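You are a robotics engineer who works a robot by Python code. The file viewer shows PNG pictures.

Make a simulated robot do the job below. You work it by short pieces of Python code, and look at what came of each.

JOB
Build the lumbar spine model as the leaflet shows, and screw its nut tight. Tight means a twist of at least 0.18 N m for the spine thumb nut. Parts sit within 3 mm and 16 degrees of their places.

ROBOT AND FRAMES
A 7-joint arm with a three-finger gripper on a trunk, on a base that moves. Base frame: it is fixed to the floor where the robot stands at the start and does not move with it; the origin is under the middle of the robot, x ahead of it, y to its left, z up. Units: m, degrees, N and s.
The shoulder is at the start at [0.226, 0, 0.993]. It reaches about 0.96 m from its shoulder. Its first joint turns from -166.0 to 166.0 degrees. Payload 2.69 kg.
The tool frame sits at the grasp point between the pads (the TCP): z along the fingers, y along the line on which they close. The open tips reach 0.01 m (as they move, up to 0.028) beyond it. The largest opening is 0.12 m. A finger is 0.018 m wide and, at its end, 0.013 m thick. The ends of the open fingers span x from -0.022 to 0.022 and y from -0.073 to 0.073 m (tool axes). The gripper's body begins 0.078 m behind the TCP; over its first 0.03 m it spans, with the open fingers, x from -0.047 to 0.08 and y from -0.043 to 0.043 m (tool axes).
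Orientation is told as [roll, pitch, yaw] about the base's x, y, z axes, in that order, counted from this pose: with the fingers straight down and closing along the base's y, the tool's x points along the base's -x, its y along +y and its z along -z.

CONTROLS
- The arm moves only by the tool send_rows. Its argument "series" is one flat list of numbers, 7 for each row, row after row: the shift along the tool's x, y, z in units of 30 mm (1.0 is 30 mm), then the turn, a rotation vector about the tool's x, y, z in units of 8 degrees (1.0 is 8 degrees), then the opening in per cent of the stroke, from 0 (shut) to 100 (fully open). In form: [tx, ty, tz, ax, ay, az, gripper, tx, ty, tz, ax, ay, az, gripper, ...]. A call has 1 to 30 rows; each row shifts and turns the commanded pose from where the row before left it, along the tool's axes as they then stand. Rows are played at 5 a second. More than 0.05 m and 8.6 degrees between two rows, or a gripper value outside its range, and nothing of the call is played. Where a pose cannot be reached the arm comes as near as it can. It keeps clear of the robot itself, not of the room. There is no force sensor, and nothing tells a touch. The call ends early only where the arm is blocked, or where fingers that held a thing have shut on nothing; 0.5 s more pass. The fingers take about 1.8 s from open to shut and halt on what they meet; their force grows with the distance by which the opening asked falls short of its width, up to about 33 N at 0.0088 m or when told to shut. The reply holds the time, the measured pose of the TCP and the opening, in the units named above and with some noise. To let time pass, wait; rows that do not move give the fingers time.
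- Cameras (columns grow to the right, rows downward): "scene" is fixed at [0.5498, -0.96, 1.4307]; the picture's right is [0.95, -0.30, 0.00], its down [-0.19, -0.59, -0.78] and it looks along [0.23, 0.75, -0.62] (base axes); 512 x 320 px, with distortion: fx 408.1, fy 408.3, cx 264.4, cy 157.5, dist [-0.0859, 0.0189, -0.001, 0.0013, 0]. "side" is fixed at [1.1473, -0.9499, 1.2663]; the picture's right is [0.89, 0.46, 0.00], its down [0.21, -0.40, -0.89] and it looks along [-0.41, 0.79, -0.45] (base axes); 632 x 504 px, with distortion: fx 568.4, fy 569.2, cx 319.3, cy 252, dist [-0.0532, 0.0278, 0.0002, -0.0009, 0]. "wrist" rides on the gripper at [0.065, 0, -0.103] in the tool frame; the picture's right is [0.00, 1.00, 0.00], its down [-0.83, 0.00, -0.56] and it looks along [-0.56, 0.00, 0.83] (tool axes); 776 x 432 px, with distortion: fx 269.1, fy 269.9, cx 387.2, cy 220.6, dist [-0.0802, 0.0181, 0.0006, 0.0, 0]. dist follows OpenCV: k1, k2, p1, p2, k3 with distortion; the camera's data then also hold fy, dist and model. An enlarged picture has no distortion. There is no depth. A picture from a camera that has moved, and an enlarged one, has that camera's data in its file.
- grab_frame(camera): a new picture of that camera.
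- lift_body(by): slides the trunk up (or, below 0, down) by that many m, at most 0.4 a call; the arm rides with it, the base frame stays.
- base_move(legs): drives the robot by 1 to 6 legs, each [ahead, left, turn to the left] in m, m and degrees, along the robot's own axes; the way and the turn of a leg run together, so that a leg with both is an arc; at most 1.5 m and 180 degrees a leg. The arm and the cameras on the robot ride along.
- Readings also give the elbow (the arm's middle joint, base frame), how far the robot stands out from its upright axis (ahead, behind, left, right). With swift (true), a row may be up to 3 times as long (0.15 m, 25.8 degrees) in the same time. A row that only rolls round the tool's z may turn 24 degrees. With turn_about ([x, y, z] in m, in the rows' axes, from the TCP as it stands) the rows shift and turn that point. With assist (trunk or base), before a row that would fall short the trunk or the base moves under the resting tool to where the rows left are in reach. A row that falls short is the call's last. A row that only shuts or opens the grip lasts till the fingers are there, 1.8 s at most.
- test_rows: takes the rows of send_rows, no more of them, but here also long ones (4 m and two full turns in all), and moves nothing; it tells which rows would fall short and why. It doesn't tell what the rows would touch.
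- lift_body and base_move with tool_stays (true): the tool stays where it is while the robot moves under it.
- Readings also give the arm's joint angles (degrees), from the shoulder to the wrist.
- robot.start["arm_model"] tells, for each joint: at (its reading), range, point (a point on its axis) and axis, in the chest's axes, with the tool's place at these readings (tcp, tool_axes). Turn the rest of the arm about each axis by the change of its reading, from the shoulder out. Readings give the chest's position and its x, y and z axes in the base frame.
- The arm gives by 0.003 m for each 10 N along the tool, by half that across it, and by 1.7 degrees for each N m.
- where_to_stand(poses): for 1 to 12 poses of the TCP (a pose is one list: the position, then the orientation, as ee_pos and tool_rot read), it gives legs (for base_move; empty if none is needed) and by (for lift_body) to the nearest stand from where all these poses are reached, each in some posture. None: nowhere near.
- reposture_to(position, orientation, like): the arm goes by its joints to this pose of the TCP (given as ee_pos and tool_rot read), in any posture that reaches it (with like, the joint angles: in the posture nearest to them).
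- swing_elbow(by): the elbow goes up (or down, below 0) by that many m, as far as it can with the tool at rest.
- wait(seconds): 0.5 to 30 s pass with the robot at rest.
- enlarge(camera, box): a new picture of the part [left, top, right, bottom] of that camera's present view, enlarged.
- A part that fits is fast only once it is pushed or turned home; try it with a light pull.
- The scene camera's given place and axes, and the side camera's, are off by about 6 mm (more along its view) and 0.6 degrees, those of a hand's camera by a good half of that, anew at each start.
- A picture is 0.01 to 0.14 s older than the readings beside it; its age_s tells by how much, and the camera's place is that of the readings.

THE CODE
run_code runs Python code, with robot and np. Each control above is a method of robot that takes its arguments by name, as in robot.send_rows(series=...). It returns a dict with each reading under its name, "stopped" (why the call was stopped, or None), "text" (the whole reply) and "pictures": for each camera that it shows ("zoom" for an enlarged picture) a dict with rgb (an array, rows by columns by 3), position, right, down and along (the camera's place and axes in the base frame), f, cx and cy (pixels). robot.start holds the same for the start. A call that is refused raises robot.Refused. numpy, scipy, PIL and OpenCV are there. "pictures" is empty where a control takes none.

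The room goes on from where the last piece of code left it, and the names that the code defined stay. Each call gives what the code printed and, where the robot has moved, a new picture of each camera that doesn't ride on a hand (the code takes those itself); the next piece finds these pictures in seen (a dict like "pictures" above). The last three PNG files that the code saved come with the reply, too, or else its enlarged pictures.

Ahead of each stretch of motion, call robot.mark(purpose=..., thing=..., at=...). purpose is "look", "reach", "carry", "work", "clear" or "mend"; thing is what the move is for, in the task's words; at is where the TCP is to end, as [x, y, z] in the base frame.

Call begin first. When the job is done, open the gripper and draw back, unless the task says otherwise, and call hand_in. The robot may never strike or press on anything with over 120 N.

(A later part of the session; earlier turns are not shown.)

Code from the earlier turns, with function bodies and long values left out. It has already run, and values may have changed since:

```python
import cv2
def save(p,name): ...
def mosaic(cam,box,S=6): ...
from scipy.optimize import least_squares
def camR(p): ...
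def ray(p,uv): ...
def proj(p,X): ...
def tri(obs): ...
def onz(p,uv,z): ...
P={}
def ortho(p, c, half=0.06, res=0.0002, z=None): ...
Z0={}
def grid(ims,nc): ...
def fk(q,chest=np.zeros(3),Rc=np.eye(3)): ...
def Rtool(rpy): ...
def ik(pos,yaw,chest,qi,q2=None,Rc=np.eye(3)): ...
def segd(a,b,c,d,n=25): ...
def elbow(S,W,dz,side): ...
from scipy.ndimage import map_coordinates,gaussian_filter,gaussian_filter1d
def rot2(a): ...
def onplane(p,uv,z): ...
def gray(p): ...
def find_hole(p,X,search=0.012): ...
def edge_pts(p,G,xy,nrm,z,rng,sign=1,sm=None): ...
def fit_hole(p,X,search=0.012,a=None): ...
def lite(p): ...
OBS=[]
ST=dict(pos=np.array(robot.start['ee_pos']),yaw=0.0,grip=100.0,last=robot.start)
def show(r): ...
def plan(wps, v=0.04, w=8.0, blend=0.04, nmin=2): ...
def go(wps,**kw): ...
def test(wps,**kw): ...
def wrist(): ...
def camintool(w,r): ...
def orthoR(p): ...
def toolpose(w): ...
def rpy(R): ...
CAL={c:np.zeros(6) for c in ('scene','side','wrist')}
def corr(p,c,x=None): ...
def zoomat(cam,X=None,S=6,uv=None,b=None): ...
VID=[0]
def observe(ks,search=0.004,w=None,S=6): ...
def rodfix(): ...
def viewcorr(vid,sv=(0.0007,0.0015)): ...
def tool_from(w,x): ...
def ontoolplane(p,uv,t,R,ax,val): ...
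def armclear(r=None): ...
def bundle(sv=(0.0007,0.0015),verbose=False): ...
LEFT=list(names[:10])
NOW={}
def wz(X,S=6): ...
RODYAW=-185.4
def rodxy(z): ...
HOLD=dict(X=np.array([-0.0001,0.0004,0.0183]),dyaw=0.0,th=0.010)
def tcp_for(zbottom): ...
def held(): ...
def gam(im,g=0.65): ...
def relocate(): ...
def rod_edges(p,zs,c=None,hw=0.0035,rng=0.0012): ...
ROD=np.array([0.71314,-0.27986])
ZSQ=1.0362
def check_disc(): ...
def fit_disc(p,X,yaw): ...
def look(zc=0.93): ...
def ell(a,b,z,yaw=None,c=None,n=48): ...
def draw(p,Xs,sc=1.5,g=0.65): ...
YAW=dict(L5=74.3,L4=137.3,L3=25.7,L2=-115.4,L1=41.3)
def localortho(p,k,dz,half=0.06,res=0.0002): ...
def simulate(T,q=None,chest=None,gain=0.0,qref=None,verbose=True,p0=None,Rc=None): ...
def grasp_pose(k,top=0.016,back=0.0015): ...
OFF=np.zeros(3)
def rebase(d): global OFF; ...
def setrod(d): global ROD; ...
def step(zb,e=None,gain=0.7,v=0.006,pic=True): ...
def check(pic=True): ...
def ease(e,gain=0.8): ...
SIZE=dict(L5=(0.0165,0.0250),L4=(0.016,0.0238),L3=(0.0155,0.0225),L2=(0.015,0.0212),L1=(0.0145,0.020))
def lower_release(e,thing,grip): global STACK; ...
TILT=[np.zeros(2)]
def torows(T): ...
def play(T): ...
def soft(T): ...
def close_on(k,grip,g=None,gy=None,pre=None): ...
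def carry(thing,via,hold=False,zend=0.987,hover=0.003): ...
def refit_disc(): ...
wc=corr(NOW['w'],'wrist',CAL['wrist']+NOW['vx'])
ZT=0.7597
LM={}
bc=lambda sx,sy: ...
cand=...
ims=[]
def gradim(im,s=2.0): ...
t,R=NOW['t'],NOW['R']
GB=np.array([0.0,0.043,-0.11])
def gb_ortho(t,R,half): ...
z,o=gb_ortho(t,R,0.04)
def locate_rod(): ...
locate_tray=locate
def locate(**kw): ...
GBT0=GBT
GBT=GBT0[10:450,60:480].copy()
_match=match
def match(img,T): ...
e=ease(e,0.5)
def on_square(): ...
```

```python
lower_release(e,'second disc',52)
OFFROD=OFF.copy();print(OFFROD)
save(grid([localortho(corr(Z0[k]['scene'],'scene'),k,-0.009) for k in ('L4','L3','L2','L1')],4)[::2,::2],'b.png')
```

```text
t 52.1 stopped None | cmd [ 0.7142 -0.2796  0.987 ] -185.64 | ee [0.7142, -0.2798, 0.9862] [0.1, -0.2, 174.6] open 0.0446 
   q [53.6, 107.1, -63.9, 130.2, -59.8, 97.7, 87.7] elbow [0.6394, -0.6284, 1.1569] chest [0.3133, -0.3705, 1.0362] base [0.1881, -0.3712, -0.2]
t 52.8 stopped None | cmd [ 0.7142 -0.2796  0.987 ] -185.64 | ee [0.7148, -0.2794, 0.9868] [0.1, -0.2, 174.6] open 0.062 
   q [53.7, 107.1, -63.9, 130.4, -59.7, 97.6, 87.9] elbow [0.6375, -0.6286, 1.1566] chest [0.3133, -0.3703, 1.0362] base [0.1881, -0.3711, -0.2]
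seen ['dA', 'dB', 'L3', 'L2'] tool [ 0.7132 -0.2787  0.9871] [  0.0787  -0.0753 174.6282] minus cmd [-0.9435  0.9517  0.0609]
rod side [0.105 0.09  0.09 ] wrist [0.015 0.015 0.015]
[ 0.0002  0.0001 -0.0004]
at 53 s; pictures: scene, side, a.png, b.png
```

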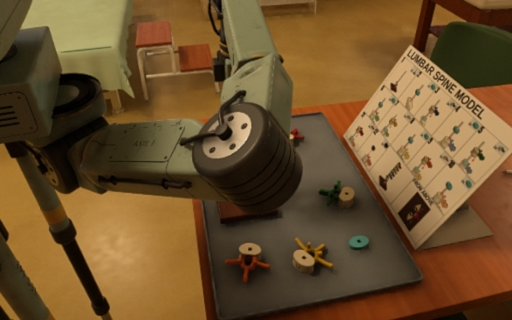

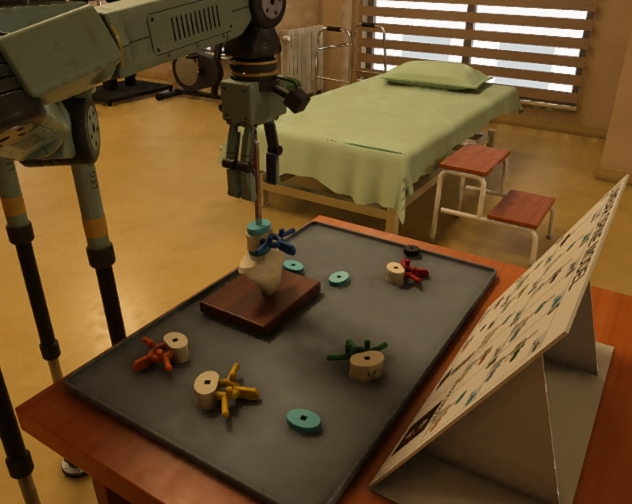

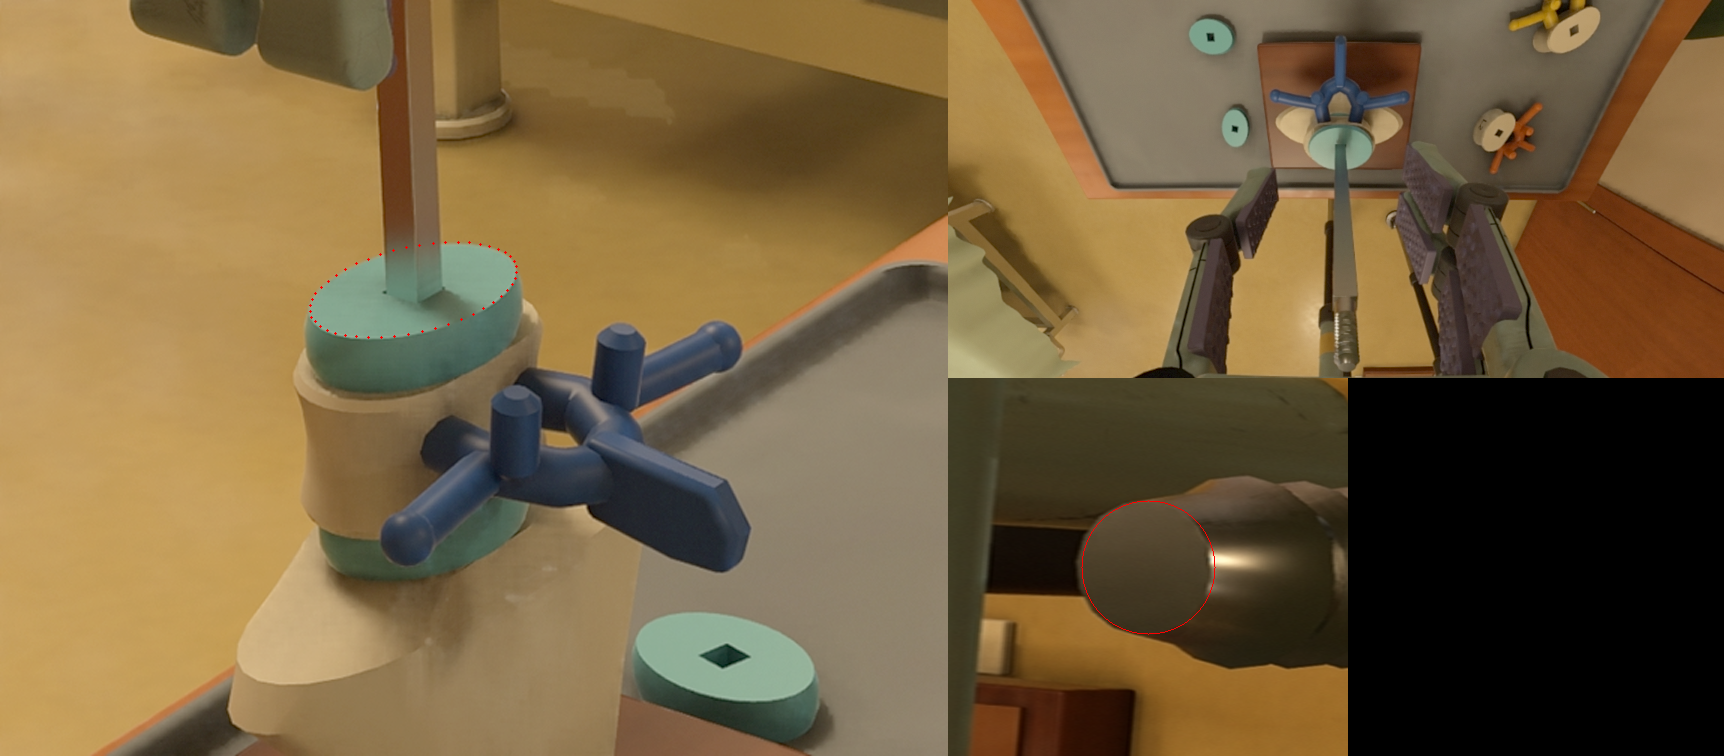

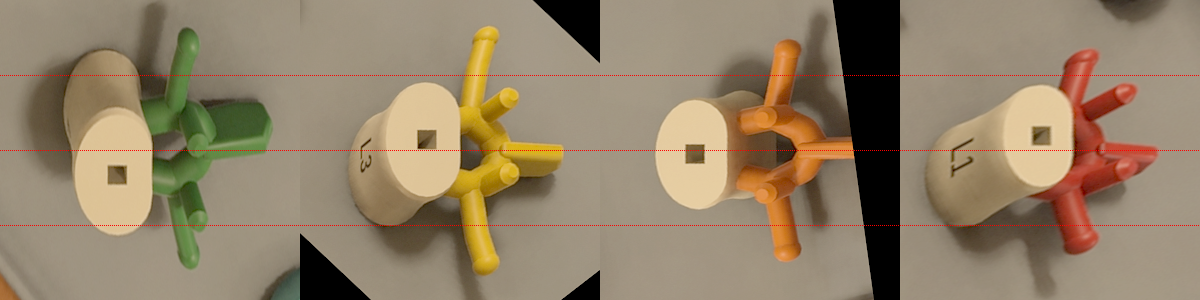

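```python
def approach(k,thing,wps,top,back,stop):
    g,gy=grasp_pose(k,top,back)
    robot.mark(purpose='reach',thing=thing,at=[float(x) for x in g])
    T=soft(plan(wps+[([g[0],g[1],g[2]+0.07],gy,None),(g+[0,0,stop],gy,None)],blend=0.04));o=simulate(T)
    tx=robot.test_rows(series=sum(torows(T[:30]),[]))['text'];print(len(T),tx)
    assert 'every row' in tx and o[:,10:].min()>0.066
    play(T);t,R=locate();print('part in tool',R.T@(P[k]-t)*1000)
    ims=[gam(zoomat('side',P[k],S=6)['rgb']),gam(wz(P[k],3)['rgb'])]
    if k in YAW: ims.append(localortho(wz(P[k]+np.r_[rot2(YAW[k])@[0.015,0],0],3),k,-0.009,0.05))
    save(np.hstack([i[:436] for i in ims]),'a.png')
    return g,gy
g,gy=approach('L4','green vertebra L4',[([0.795,-0.29,0.992],-180,52)],0.016,0.0015,0.014)
```

```text
end q [ 48.4  83.8 -81.5  98.7 -94.9  99.3 -88.1] elbow [ 0.677 -0.616  1.002] min clear [0.168 0.27 ] qmin [ 48.  84. -81.  98. -95.  98. -88.] qmax [ 53. 107. -65. 128. -61. 106.  85.]
23 every row is in reach
t 57.7 stopped None | cmd [ 0.9356 -0.3698  0.8223] -42.7 | ee [0.9352, -0.3696, 0.821] [-0.1, 0.3, -42.8] open 0.062 
   q [48.7, 89.6, -86.8, 98.0, -89.7, 93.3, -88.0] elbow [0.6741, -0.6178, 1.0373] chest [0.3133, -0.3703, 1.036] base [0.1881, -0.3711, -0.2]
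seen ['dE', 'L4'] tool [ 0.9373 -0.37    0.8212] [ -0.085    0.339  -42.8592] minus cmd [ 1.707  -0.2218 -1.0606]
part in tool [ 2.7317 -0.6597 28.9571]
at 58 s; pictures: scene, side, a.png
```

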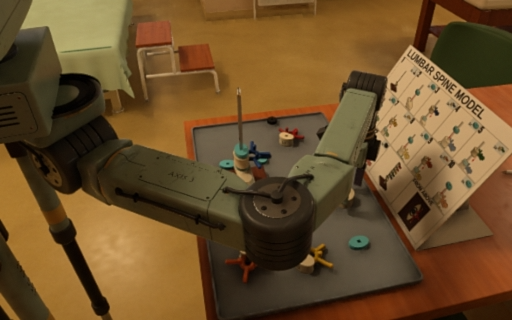

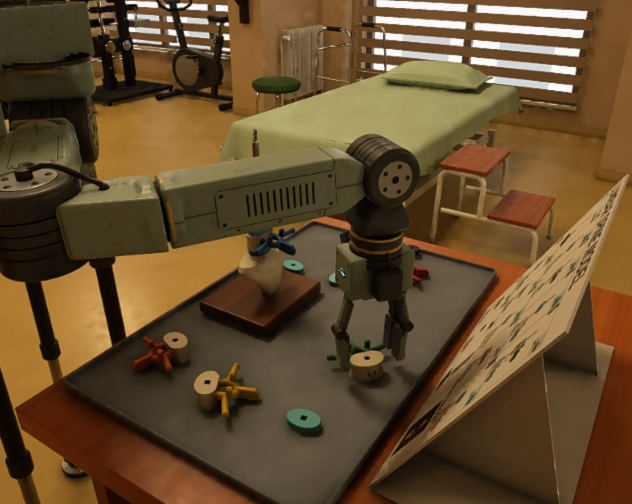

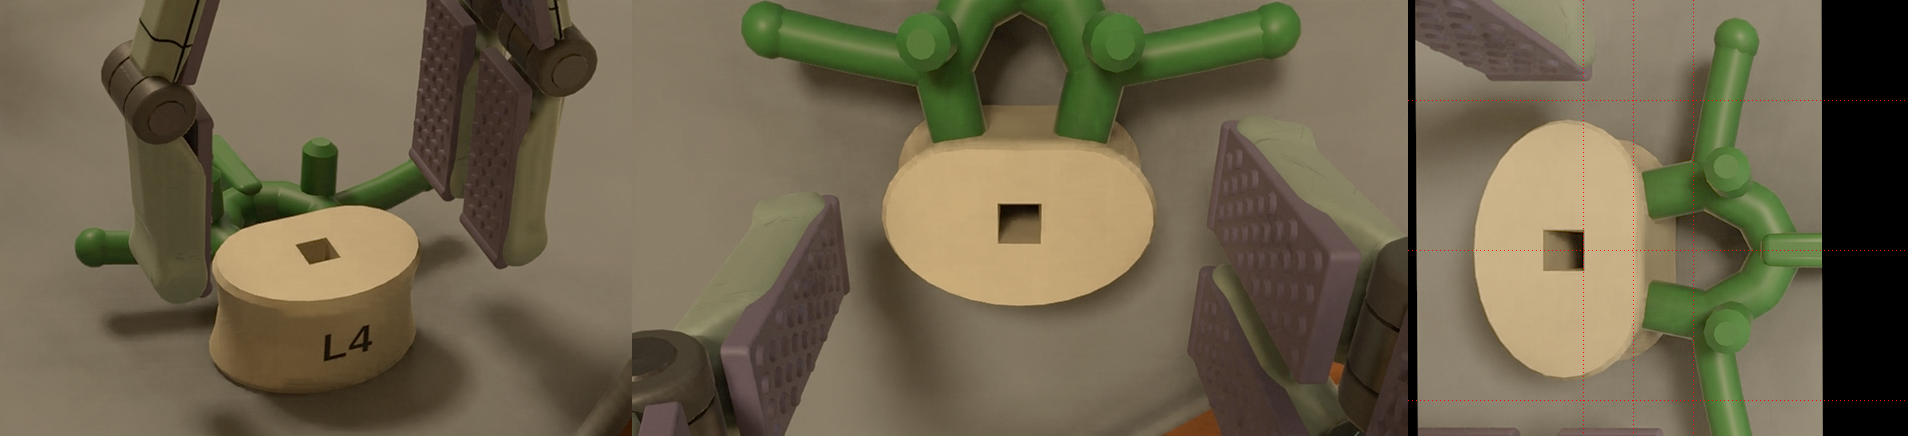

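```python
def close_on(k,grip,g,gy,gain=0.6,pre=None):
    d=(NOW['t']-ST['pos'])*[gain,gain,0.3];rebase(d)
    T=plan([(g,gy,None)],v=0.01)
    if pre is not None: T[-1,4]=pre
    play(np.vstack([T,np.r_[g,gy,grip]]))
    if k in LEFT: LEFT.remove(k)
    t,R=locate()
    z=wz(P[k],5)
    if k in YAW:
        h=fit_hole(z,P[k],0.004);X=h['X'];yw=h['yaw'];print(h['size'],h['skew'],h['rms'])
    else:
        h=fit_hole(z,P[k],0.004);_,par,rms=fit_disc(z,h['X'],ST['yaw']);X=np.r_[par[:2],P[k][2]];yw=par[2];print(par[3:]*1000,rms)
    HOLD.update(X=R.T@(X-t),dyaw=(yw-rpy(R)[2]+45)%90-45,th=0.026 if k in YAW else 0.010,k=k,ax=R.T@np.array([0,0,-1.]))
    HOLD['ref']=robot.enlarge(camera='wrist',box=[258,95,518,240])['pictures']['zoom']['rgb']
    print('moved by',(X-P[k])*1000,'in tool',HOLD['X']*1000,HOLD['dyaw'])
    save(np.hstack([draw(zoomat('side',P[k],S=6),[ell(*SIZE.get(k,(0.0147,0.02135)),X[2],ST['yaw']+HOLD['dyaw'],X[:2])],1)[:436],gam(HOLD['ref'])[:436]]),'a.png')
def outline(p,X,yaw,r0=None):
    # the top face's front edge, as radii about the hole
    a=np.radians(np.arange(115,246,2.5));u=np.c_[np.cos(a),np.sin(a)]@rot2(yaw).T
    E,w_=edge_pts(p,gray(p),X[:2]+u*r0[:,None],u,X[2],0.0025 if len(set(np.round(r0,6)))<40 else 0.0008,sign=0)
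    return np.linalg.norm(E-X[:2],axis=1)
OUT={}
def learn(k):
    a=np.radians(np.arange(115,246,2.5));A,B=SIZE[k];r0=1/np.sqrt((np.cos(a)/(A+0.001))**2+(np.sin(a)/B)**2)
    z=wz(P[k],4.5);OUT[k]=outline(z,P[k],YAW[k],r0);print('outline',(OUT[k]*1000).round(2)[::4])
learn('L4')
g,gy=grasp_pose('L4',0.016,0.001)
close_on('L4',33,g,gy)
```

```text
outline [21.88 20.6  19.3  18.23 17.45 17.01 16.68 16.69 16.99 17.45 18.21 19.3  20.54 21.83]
t 59.6 stopped None | cmd [ 0.9353 -0.3694  0.8083] -42.7 | ee [0.933, -0.3695, 0.8071] [-0.1, 0.3, -42.9] open 0.0484 
   q [49.0, 88.7, -87.9, 98.6, -90.7, 92.4, -87.7] elbow [0.6744, -0.6198, 1.031] chest [0.3133, -0.3703, 1.036] base [0.1881, -0.3711, -0.2]
seen ['dE'] tool [ 0.9348 -0.3701  0.8083] [ -0.1664   0.3311 -42.8542] minus cmd [-0.5041 -0.7167  0.0191]
[7.7096 7.7205] -0.049308297351207404 0.009215206864441838
moved by [-0.5603 -0.4331  0.    ] in tool [ 1.1423  0.5135 16.0245] -0.004303730958312713
at 60 s; pictures: scene, side, a.png
```

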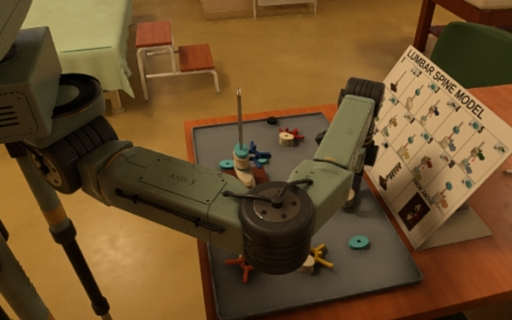

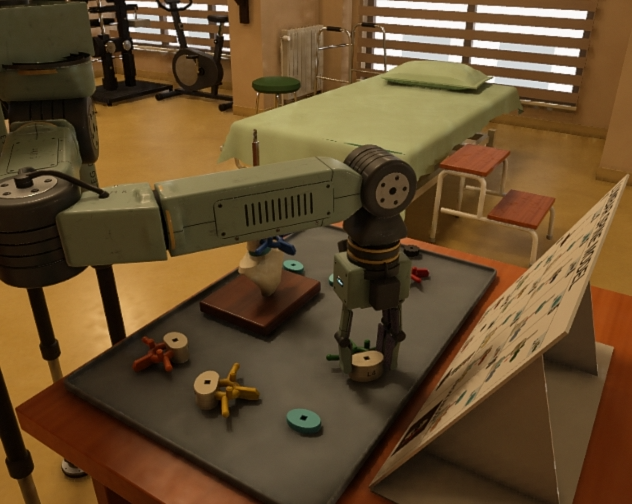

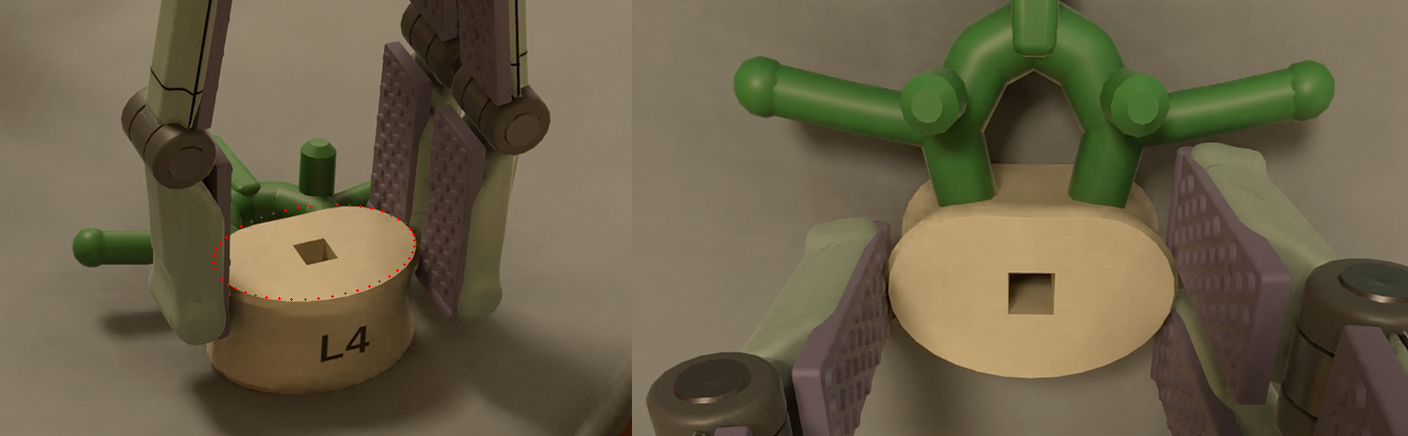

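```python
def refit_vert():
    o=[]
    for S in (4.7,5,5.5,6):
        z=wz(held(),S);h=fit_hole(z,held(),0.003);o.append(np.r_[h['X'],h['size'],h['yaw'],h['rms']])
    o=np.array(o);m=o.mean(0);s=7.696/m[3:5].mean();X=z['position']+(m[:3]-z['position'])*(1+(s-1)*0.8)
    new=NOW['R'].T@(X-NOW['t']);print('refit',o[:,3:5].mean(1),m[6],(new-HOLD['X'])*1000);HOLD['X']=new;HOLD['dyaw']=(m[5]-rpy(NOW['R'])[2]+45)%90-45
    B=held()+NOW['R']@HOLD['ax']*HOLD['th'];print('ERR',(B[:2]-ROD)*1000)
    zs=zoomat('side',held());c=held();sq=np.c_[c[:2]+np.array([[1,1],[1,-1],[-1,-1],[-1,1]])*0.00385@rot2(m[5]).T,np.full(4,c[2])]
    im=draw(zs,[sq],4);u=(proj(zs,c)*4).astype(int);save(im[u[1]-200:u[1]+200,u[0]-300:u[0]+500],'b.png')
    return B[:2]-ROD
rebase(OFFROD-OFF)
carry('green vertebra L4',[0.805,-0.315,0.87])
e=check();e=refit_vert()
```

```text
end q [ 66.6 131.5 -57.1 117.8 -39.   92.9  70.6] elbow [ 0.542 -0.595  1.289] min clear [0.222 0.272] qmin [ 49.  90. -87.  99. -90.  93. -88.] qmax [ 67. 132. -57. 118. -39. 101.  71.]
24 every row is in reach
t 64.7 stopped None | cmd [ 0.7121 -0.2793  1.0993] -185.4 | ee [0.7141, -0.2803, 1.1001] [0.2, -0.6, 174.9] open 0.0484 
   q [55.5, 118.8, -54.4, 117.3, -46.7, 103.7, 81.6] elbow [0.608, -0.6082, 1.2261] chest [0.3133, -0.3703, 1.0362] base [0.1881, -0.3711, -0.2]
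seen ['dA', 'dB', 'L3', 'L2', 'lmtabL', 'lmtrayL', 'lmtrayR', 'lmb+-', 'lmb++'] side 0.29 rms 0.65 holes/lm+side/lm [-0.18  0.1  -0.06] [-0.12  0.02  0.12] [-0.12  0.02  0.12]
tool [ 0.7125 -0.279   1.1004] [  0.1638  -0.3702 174.7158] minus cmd [0.4842 0.3138 1.0961]
ERR hole-rod [0.0473 0.16  ] slip [ 0.0772 -0.0072] yaw -0.09 (array([7.7648, 7.7081]), np.float64(0.009)) bottom above shoulder 22.19
rod side [-0.015 -0.015 -0.015] wrist [ 0.195 -0.03  -0.06 ]
refit [7.7336 7.736  7.7524 7.7556] 0.006837332016779375 [ 0.3603 -0.0076 -0.5752]
ERR [0.4107 0.1357]
at 65 s; pictures: scene, side, a.png, b.png
```

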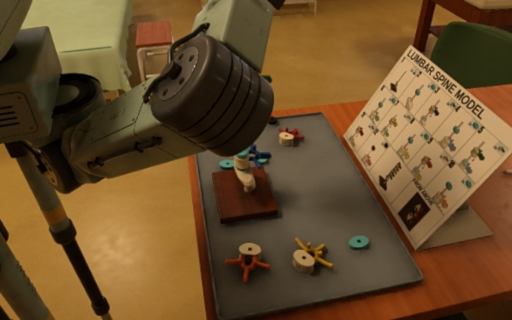

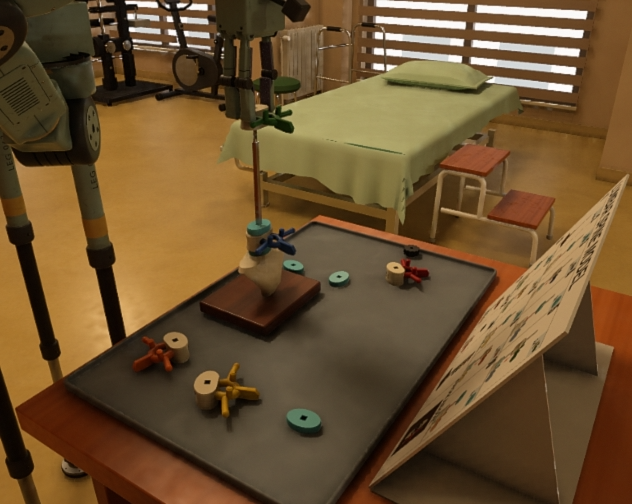

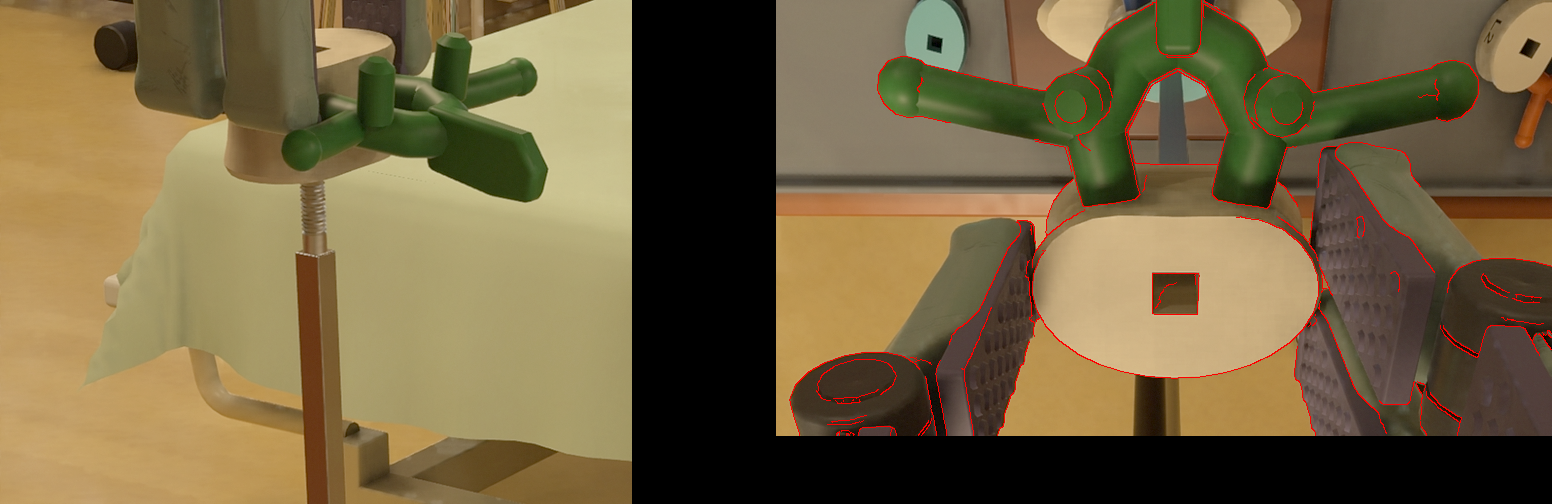

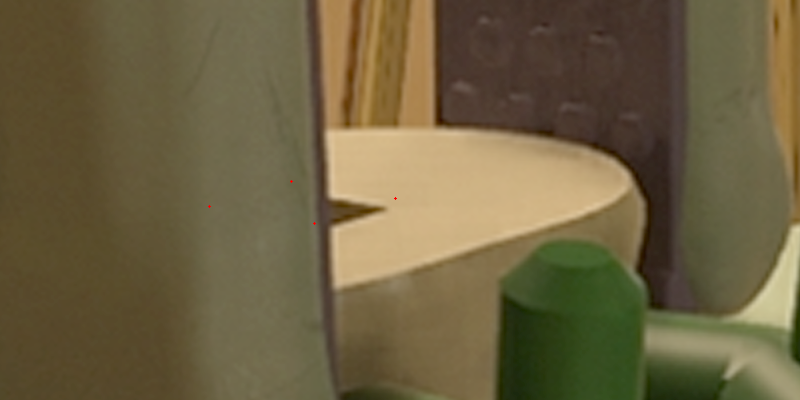

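```python
HOLD['X']=np.array([0.00122,0.00051,0.01603])
def refit_vert():
    o=[]
    for S in (4.7,5,5.5,6):
        z=wz(held(),S);h=fit_hole(z,held(),0.003);o.append(np.r_[h['X'],h['size'],h['yaw'],h['rms']])
    o=np.array(o);m=o.mean(0);s=7.703/m[4];X=z['position']+(m[:3]-z['position'])*(1+(s-1)*0.6)
    new=NOW['R'].T@(X-NOW['t']);print('refit',o[:,4],m[6],(new-HOLD['X'])*1000);HOLD['X']=new;HOLD['dyaw']=(m[5]-rpy(NOW['R'])[2]+45)%90-45
    B=held()+NOW['R']@HOLD['ax']*HOLD['th'];print('ERR',(B[:2]-ROD)*1000,'lean',np.degrees(NOW['R']@HOLD['ax'])[:2])
    zs=zoomat('side',held());c=held();sq=np.c_[c[:2]+np.array([[1,1],[1,-1],[-1,-1],[-1,1]])*0.00385@rot2(m[5]).T,np.full(4,c[2])]
    im=draw(zs,[sq],4);u=(proj(zs,c)*4).astype(int);save(im[u[1]-200:u[1]+200,u[0]-300:u[0]+500],'b.png')
    return B[:2]-ROD
TILT[0]=np.array([0,0.25])
e=step(ZSQ+0.0013,np.array([0.0002,0.0002]),0.6,v=0.007);print('lean',np.degrees(NOW['R']@HOLD['ax'])[:2])
```

```text
t 66.1 stopped None | cmd [ 0.712  -0.2793  1.0795] -185.25 | ee [0.7126, -0.2797, 1.0804] [0.3, 0.0, 174.8] open 0.0484 
   q [56.0, 117.7, -55.8, 120.2, -48.4, 101.6, 82.2] elbow [0.61, -0.612, 1.2242] chest [0.3133, -0.3702, 1.0362] base [0.1881, -0.3711, -0.2]
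seen ['dB', 'L3', 'L2', 'lmtabL', 'lmtrayL', 'lmtrayR', 'lmb+-', 'lmb++'] side 0.96 rms 0.51 holes/lm+side/lm [ 0.41  0.38 -0.04] [-0.   -0.02  0.03] [ 0.3   0.04 -0.03]
tool [ 0.7121 -0.2792  1.0805] [  0.2719   0.1468 174.7293] minus cmd [0.1014 0.1208 0.9334]
ERR hole-rod [ 0.0335 -0.1495] slip [-0.0057  0.0012] yaw -0.04 (array([7.7466, 7.7122]), np.float64(0.009)) bottom above shoulder 2.24
rod side [ 0.     0.    -0.015] wrist [-0.045 -0.075 -0.09 ]
lean [-0.2238 -0.4195]
at 66 s; pictures: scene, side, a.png
```

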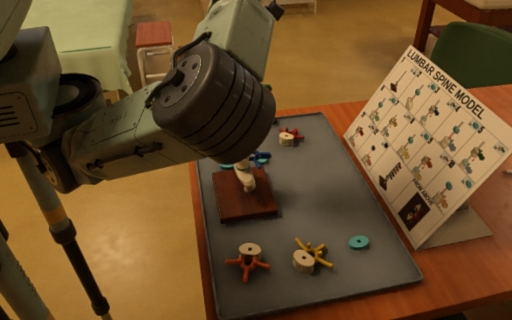

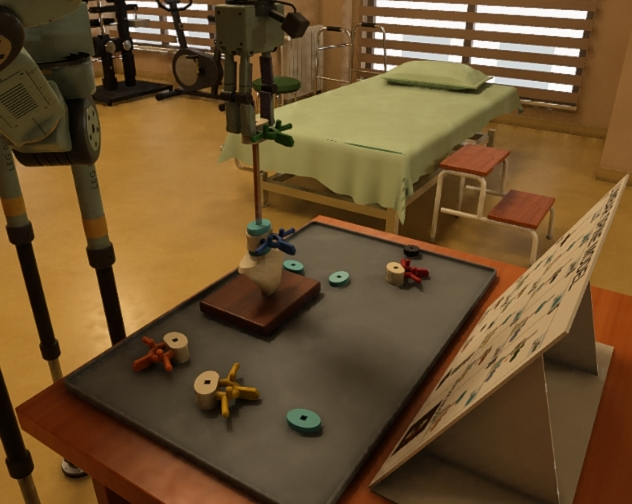

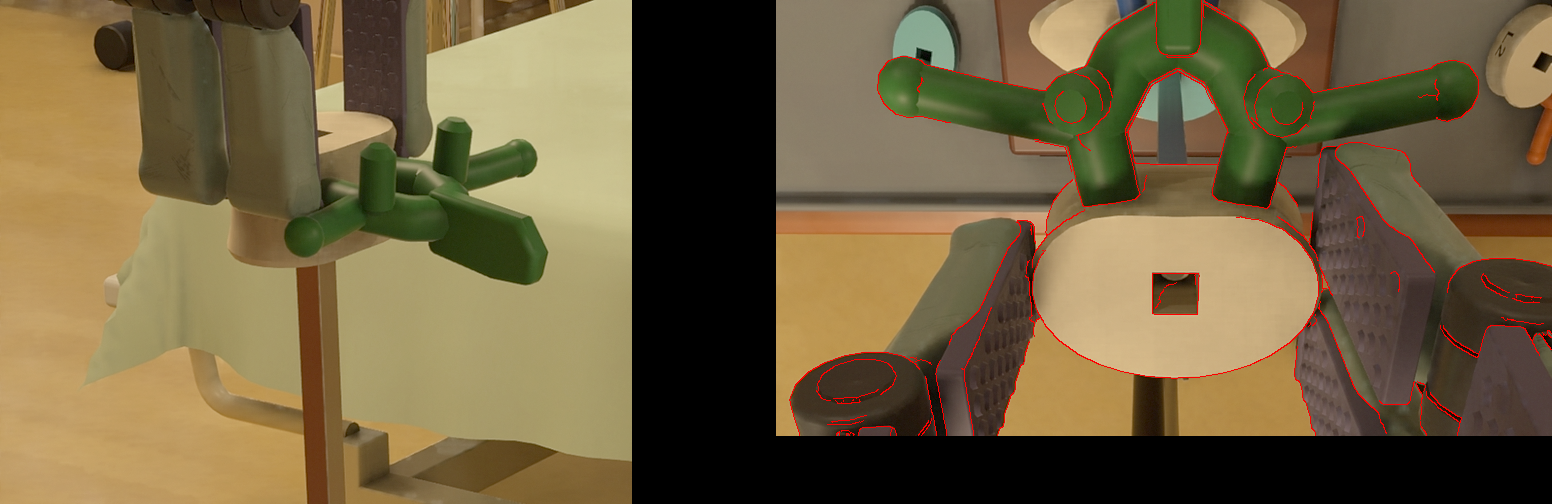

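```python
rebase([0,0,0.0006])
e=ease(e,0.5)
if on_square(): lower_release(e,'green vertebra L4',52)
```

```text
t 67.2 stopped None | cmd [ 0.712  -0.2793  1.0747] -185.25 | ee [0.7125, -0.2798, 1.0752] [-0.1, 0.2, 174.8] open 0.0484 
   q [56.2, 117.3, -56.1, 120.9, -48.8, 100.9, 82.3] elbow [0.608, -0.6143, 1.2173] chest [0.3132, -0.3704, 1.0362] base [0.1881, -0.3711, -0.2]
seen ['dB', 'L3', 'L2', 'lmtabL', 'lmtrayL', 'lmtrayR', 'lmb-+', 'lmb+-', 'lmb++'] side 0.92 rms 1.04 holes/lm+side/lm [-0.4  -0.46 -0.02] [-0.02  0.02  0.12] [-0.15 -0.21 -0.06]
tool [ 0.7128 -0.2788  1.0755] [  0.0485   0.1544 174.7034] minus cmd [0.7789 0.5246 0.7489]
ERR hole-rod [0.7314 0.4164] slip [ 0.0118 -0.0054] yaw 0.11 (array([7.7792, 7.7057]), np.float64(0.115)) bottom above shoulder -2.75
rod side [ 0.    -0.015  0.015] wrist [0.045 0.03  0.03 ]
t 68.9 stopped None | cmd [ 0.712  -0.2793  0.987 ] -185.25 | ee [0.7124, -0.2798, 0.9868] [0.1, 0.3, 174.8] open 0.0484 
   q [54.9, 108.9, -64.1, 131.0, -59.1, 95.7, 87.1] elbow [0.6306, -0.6289, 1.1684] chest [0.3134, -0.3704, 1.0362] base [0.1881, -0.3711, -0.2]
t 69.7 stopped None | cmd [ 0.712  -0.2793  0.987 ] -185.25 | ee [0.7101, -0.2784, 0.987] [0.0, 0.3, 174.8] open 0.0618 
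   q [54.9, 108.9, -64.0, 131.1, -59.0, 95.6, 87.2] elbow [0.6306, -0.6289, 1.1684] chest [0.3133, -0.3703, 1.0361] base [0.1881, -0.3711, -0.2]
seen ['dA', 'dB', 'L3', 'L2'] tool [ 0.7104 -0.2785  0.9871] [ -0.0917   0.4234 174.702 ] minus cmd [-1.5483  0.751   0.0983]
rod side [0.51  0.195 0.045] wrist [-0.075 -0.075 -0.075]
at 70 s; pictures: scene, side, a.png
```

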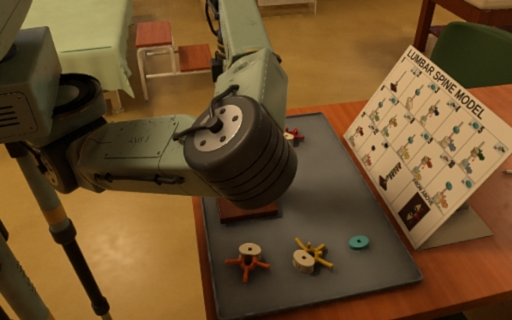

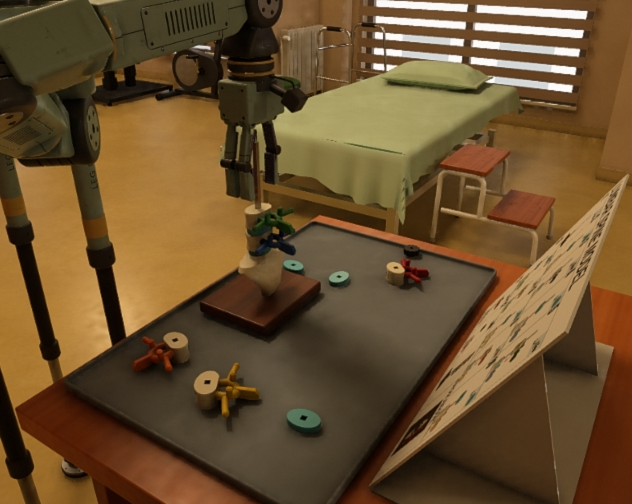

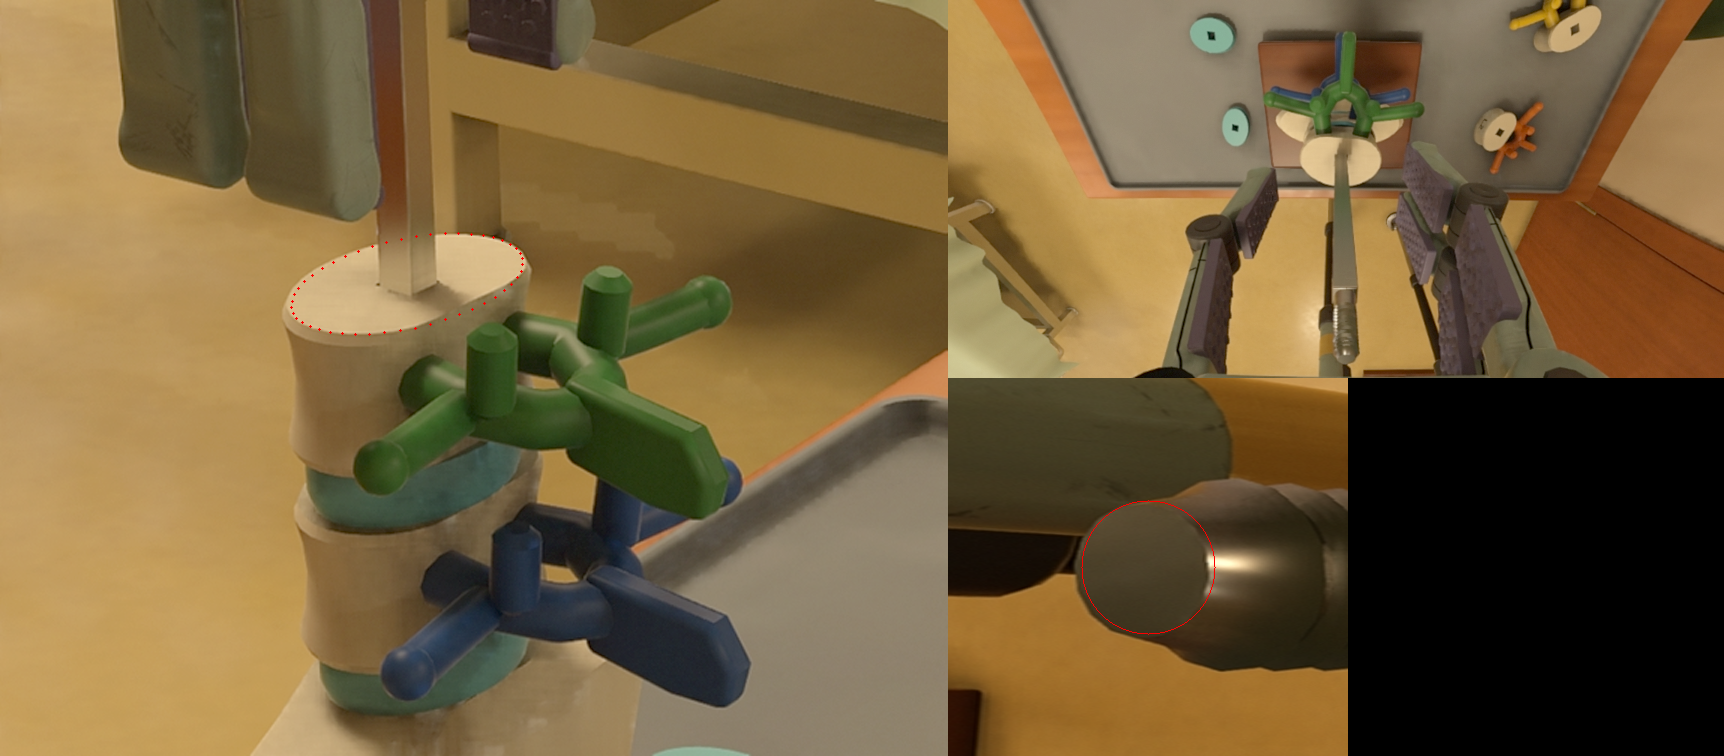

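```python
rebase((OFFROD-OFF)*[0.8,0.5,0.5]);OFFROD=OFF.copy()
TILT[0]=np.array([0,-0.15])
g,gy=approach('dE','third disc',[([0.80,-0.294,1.003],-186,50)],0.0183,0.0,0.006)
```

```text
end q [ 64.4  98.4 -96.8 102.4 -83.2  81.6 123.7] elbow [ 0.598 -0.678  1.085] min clear [0.17  0.284] qmin [ 53.  98. -97. 102. -83.  82.  79.] qmax [ 65. 109. -65. 128. -60.  99. 124.]
17 every row is in reach
t 73.5 stopped None | cmd [ 0.9045 -0.4922  0.8006] -266.95 | ee [0.9059, -0.4939, 0.8001] [0.2, -0.3, 92.9] open 0.0587 
   q [64.3, 98.2, -96.7, 101.8, -83.0, 81.8, 123.4] elbow [0.5978, -0.6775, 1.0837] chest [0.3133, -0.3703, 1.0361] base [0.1881, -0.3711, -0.2]
seen ['dE', 'L3', 'L2'] tool [ 0.9055 -0.4928  0.8018] [ 0.1405 -0.171  92.8427] minus cmd [ 0.9777 -0.628   1.206 ]
part in tool [-0.5985  1.1828 25.5109]
at 74 s; pictures: scene, side, a.png
```

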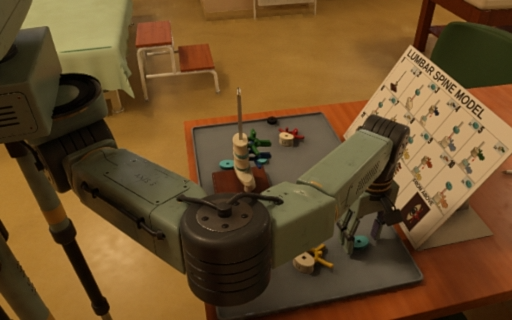

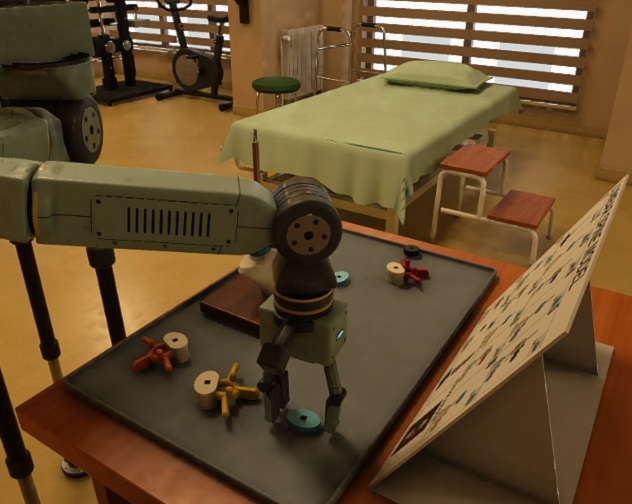

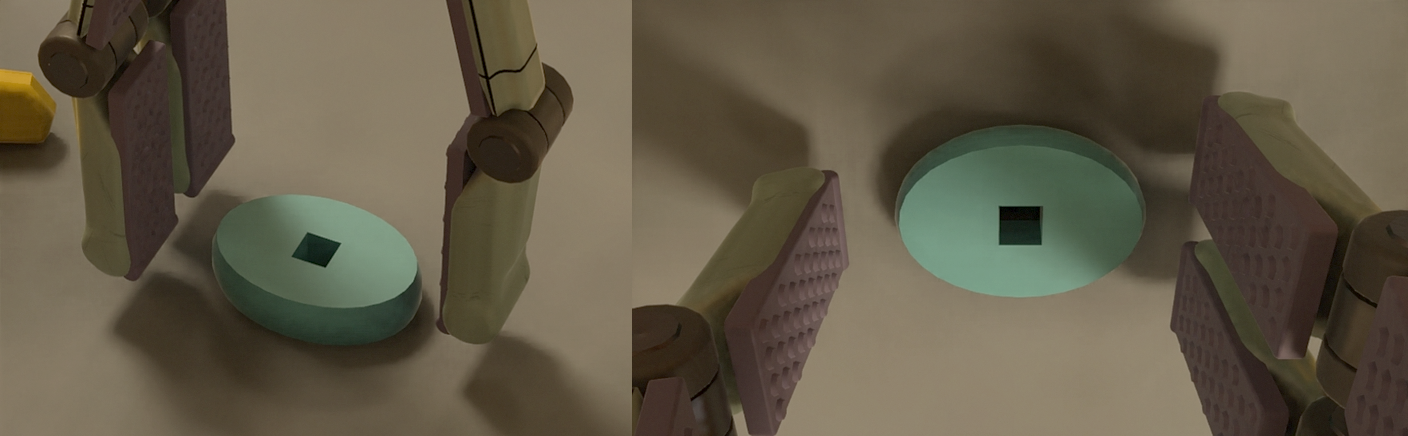

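```python
def refit_disc():
    z=wz(held(),5);h=fit_hole(z,held(),0.003);_,par,rms=fit_disc(z,h['X'],RODYAW)
    X=np.r_[par[:2],held()[2]];s=0.021362/par[4];X=z['position']+(X-z['position'])*s
    new=NOW['R'].T@(X-NOW['t']);print('refit',par[3:]*1000,rms,(new-HOLD['X'])*1000);HOLD['X']=new;HOLD['dyaw']=(par[2]-rpy(NOW['R'])[2]+45)%90-45
    B=held()+NOW['R']@HOLD['ax']*HOLD['th'];print('ERR',(B[:2]-ROD)*1000,'lean',np.degrees(NOW['R']@HOLD['ax'])[:2]);return B[:2]-ROD
close_on('dE',30,g,gy,gain=0.5)
assert 0.042<ST['last']['opening']<0.046 and abs(HOLD['dyaw'])<4
rebase(OFFROD-OFF)
carry('third disc',[0.775,-0.35,0.86])
e=check();e=refit_disc()
```

```text
t 75.6 stopped None | cmd [ 0.9045 -0.4922  0.7946] -266.95 | ee [0.9043, -0.4928, 0.7939] [0.2, -0.3, 92.9] open 0.0439 
   q [64.2, 97.8, -97.4, 102.0, -83.6, 81.3, 123.7] elbow [0.5995, -0.6791, 1.081] chest [0.3133, -0.3703, 1.0361] base [0.1881, -0.3711, -0.2]
seen ['L3'] tool [ 0.9053 -0.492   0.795 ] [ 0.2557 -0.164  92.7736] minus cmd [0.8312 0.2358 0.4004]
[14.7631 21.4259] 0.04421287967306502
moved by [ 0.5644 -0.774   0.    ] in tool [ 1.0507  0.5318 18.7   ] 0.209721571524085
end q [ 54.9 116.4 -54.4 119.6 -48.5 103.5  83.8] elbow [ 0.616 -0.611  1.215] min clear [0.249 0.291] qmin [ 55.  99. -96. 102. -82.  82.  80.] qmax [ 67. 117. -54. 120. -48. 108. 124.]
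17 every row is in reach
t 79.2 stopped None | cmd [ 0.7121 -0.2793  1.086 ] -185.61 | ee [0.7134, -0.2804, 1.0879] [0.3, -0.1, 174.0] open 0.0439 
   q [54.9, 116.8, -54.8, 119.1, -48.5, 103.6, 83.7] elbow [0.6161, -0.6092, 1.2167] chest [0.3133, -0.3703, 1.0361] base [0.1881, -0.3711, -0.2]
seen ['dA', 'dB', 'L3', 'L2', 'lmtabL', 'lmtrayL', 'lmtrayR', 'lmb-+', 'lmb+-', 'lmb++'] side 0.94 rms 0.8 holes/lm+side/lm [-0.29 -0.17 -0.06] [-0.03  0.04  0.12] [-0.11 -0.15 -0.04]
tool [ 0.713  -0.2797  1.0879] [  0.3048   0.0052 173.982 ] minus cmd [ 0.8263 -0.4164  1.8678]
ERR hole-rod [ 0.8415 -0.5342] slip [ 0.0203 -0.0205] yaw -0.46 (array([14.7541, 21.4273]), np.float64(0.028)) bottom above shoulder 22.97
rod side [-0.015 -0.015 -0.015] wrist [0.03 0.06 0.06]
refit [14.754  21.4329] 0.026968223617565294 [ 0.2189  0.0147 -0.3887]
ERR [ 1.0579 -0.5697] lean [ 0.1632 -0.0665]
at 79 s; pictures: scene, side, a.png
```

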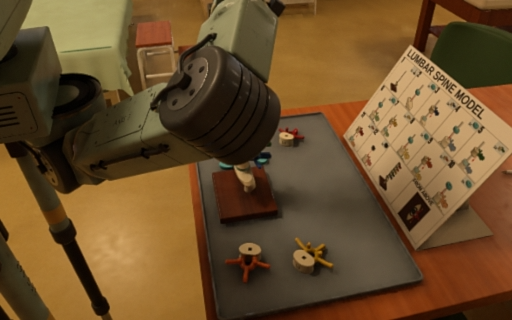

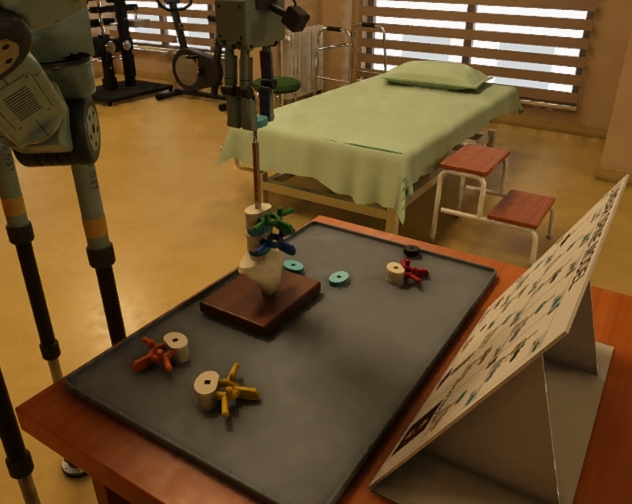

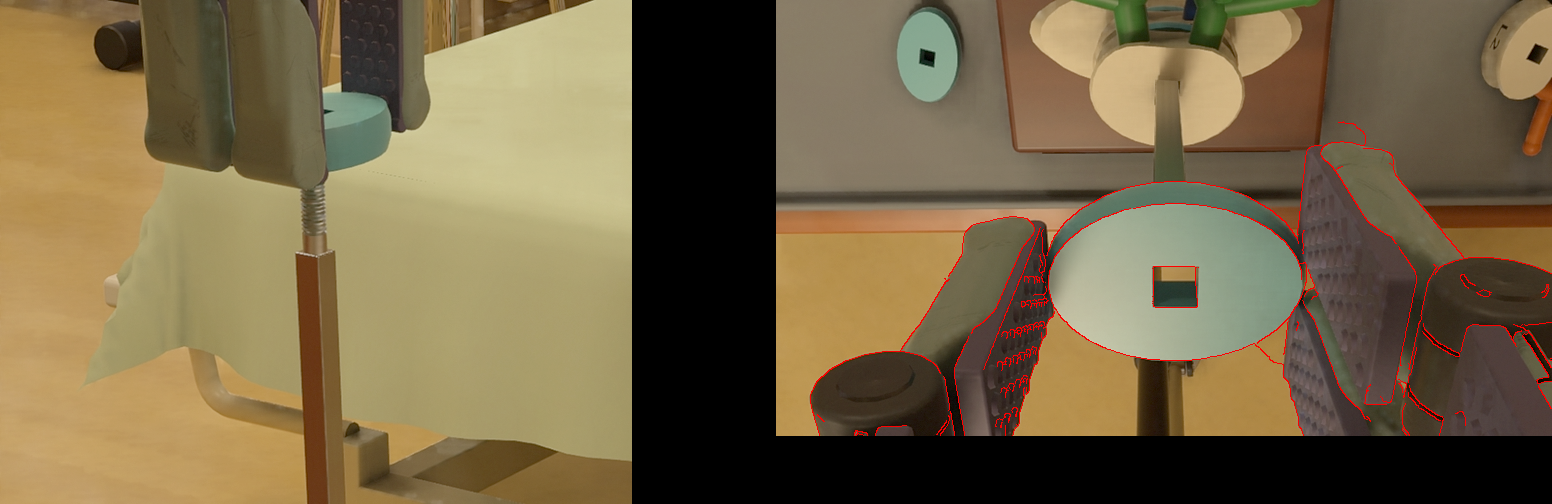

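```python
def terr(): return (NOW['t']-ST['pos'])[:2]
d=terr();rebase([0,0,0.0007])
e=step(ZSQ+0.0013,d,0.55,v=0.007)
```

```text
t 80.5 stopped None | cmd [ 0.7119 -0.2792  1.0658] -185.55 | ee [0.7124, -0.2792, 1.0645] [0.1, 0.1, 174.4] open 0.0439 
   q [55.4, 115.3, -56.5, 122.2, -50.2, 101.3, 84.1] elbow [0.6154, -0.6153, 1.2063] chest [0.3133, -0.3703, 1.0361] base [0.1881, -0.3711, -0.2]
seen ['dA', 'dB', 'L3', 'L2', 'lmtabL', 'lmtrayL', 'lmtrayR', 'lmb-+', 'lmb+-', 'lmb++'] side 0.96 rms 0.39 holes/lm+side/lm [ 0.07 -0.15  0.05] [-0.03  0.04 -0.03] [-0.07  0.02 -0.04]
tool [ 0.7116 -0.2796  1.0651] [  0.0322   0.0609 174.2939] minus cmd [-0.3239 -0.3197 -0.6843]
ERR hole-rod [-0.2644 -0.3004] slip [0.0033 0.0174] yaw 0.11 (array([14.6991, 21.3513]), np.float64(0.028)) bottom above shoulder 0.62
rod side [-0.    -0.015 -0.   ] wrist [-0.045  0.015  0.015]
at 81 s; pictures: scene, side, a.png
```

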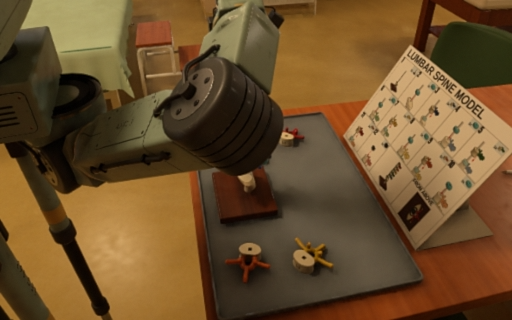

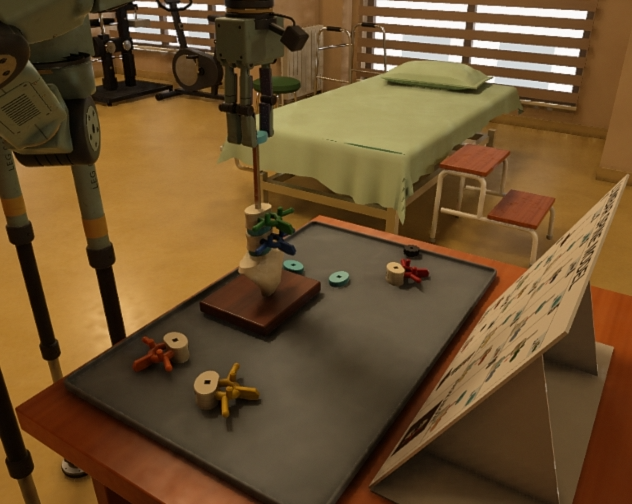

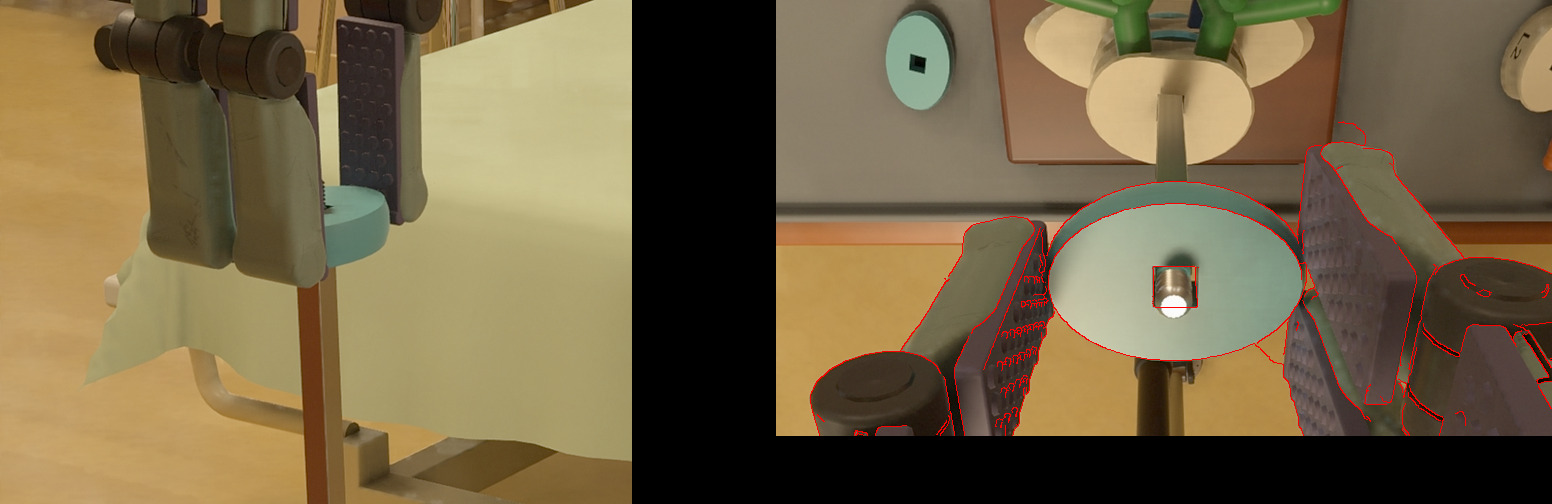

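```python
e=ease(e,0.7)
if on_square(): lower_release(e*0.5,'third disc',50)
```

```text
t 81.4 stopped None | cmd [ 0.7119 -0.2792  1.061 ] -185.55 | ee [0.7128, -0.2797, 1.0603] [0.0, 0.0, 174.4] open 0.0439 
   q [55.4, 115.0, -57.0, 122.8, -50.6, 100.7, 84.3] elbow [0.6214, -0.6163, 1.2088] chest [0.3134, -0.3704, 1.036] base [0.1881, -0.3711, -0.2]
seen ['dA', 'dB', 'L3', 'L2', 'lmtabL', 'lmtrayL', 'lmtrayR', 'lmb-+', 'lmb+-', 'lmb++'] side 0.95 rms 2.14 holes/lm+side/lm [ 0.06 -0.09 -0.03] [-0.21  0.31  0.45] [-0.07 -0.02  0.01]
tool [ 0.7114 -0.2788  1.0603] [  0.0016   0.0652 174.2915] minus cmd [-0.5075  0.4427 -0.7438]
ERR hole-rod [-0.4446  0.4768] slip [-0.0018  0.0152] yaw 0.13 (array([14.6993, 21.3537]), np.float64(0.028)) bottom above shoulder -4.24
rod side [-0.015 -0.     0.42 ] wrist [0.075 0.06  0.075]
t 83.2 stopped None | cmd [ 0.7119 -0.2792  0.987 ] -185.55 | ee [0.7133, -0.2806, 0.9863] [0.0, 0.0, 174.4] open 0.0439 
   q [55.7, 110.4, -64.8, 130.6, -58.2, 94.3, 86.3] elbow [0.6247, -0.6285, 1.1758] chest [0.3133, -0.3703, 1.0357] base [0.1881, -0.3711, -0.2]
t 83.9 stopped None | cmd [ 0.7119 -0.2792  0.987 ] -185.55 | ee [0.7133, -0.2806, 0.9863] [0.0, 0.0, 174.4] open 0.0593 
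   q [55.7, 110.5, -64.8, 130.6, -58.2, 94.3, 86.2] elbow [0.6247, -0.6285, 1.1758] chest [0.3133, -0.3703, 1.0357] base [0.1881, -0.3711, -0.2]
seen ['dA', 'dB', 'L3', 'L2'] tool [ 0.7121 -0.2798  0.9866] [  0.0115   0.0166 174.2958] minus cmd [ 0.2082 -0.5132 -0.4077]
rod side [0.51  0.495 0.48 ] wrist [0.54  0.525 0.51 ]
at 84 s; pictures: scene, side, a.png
```

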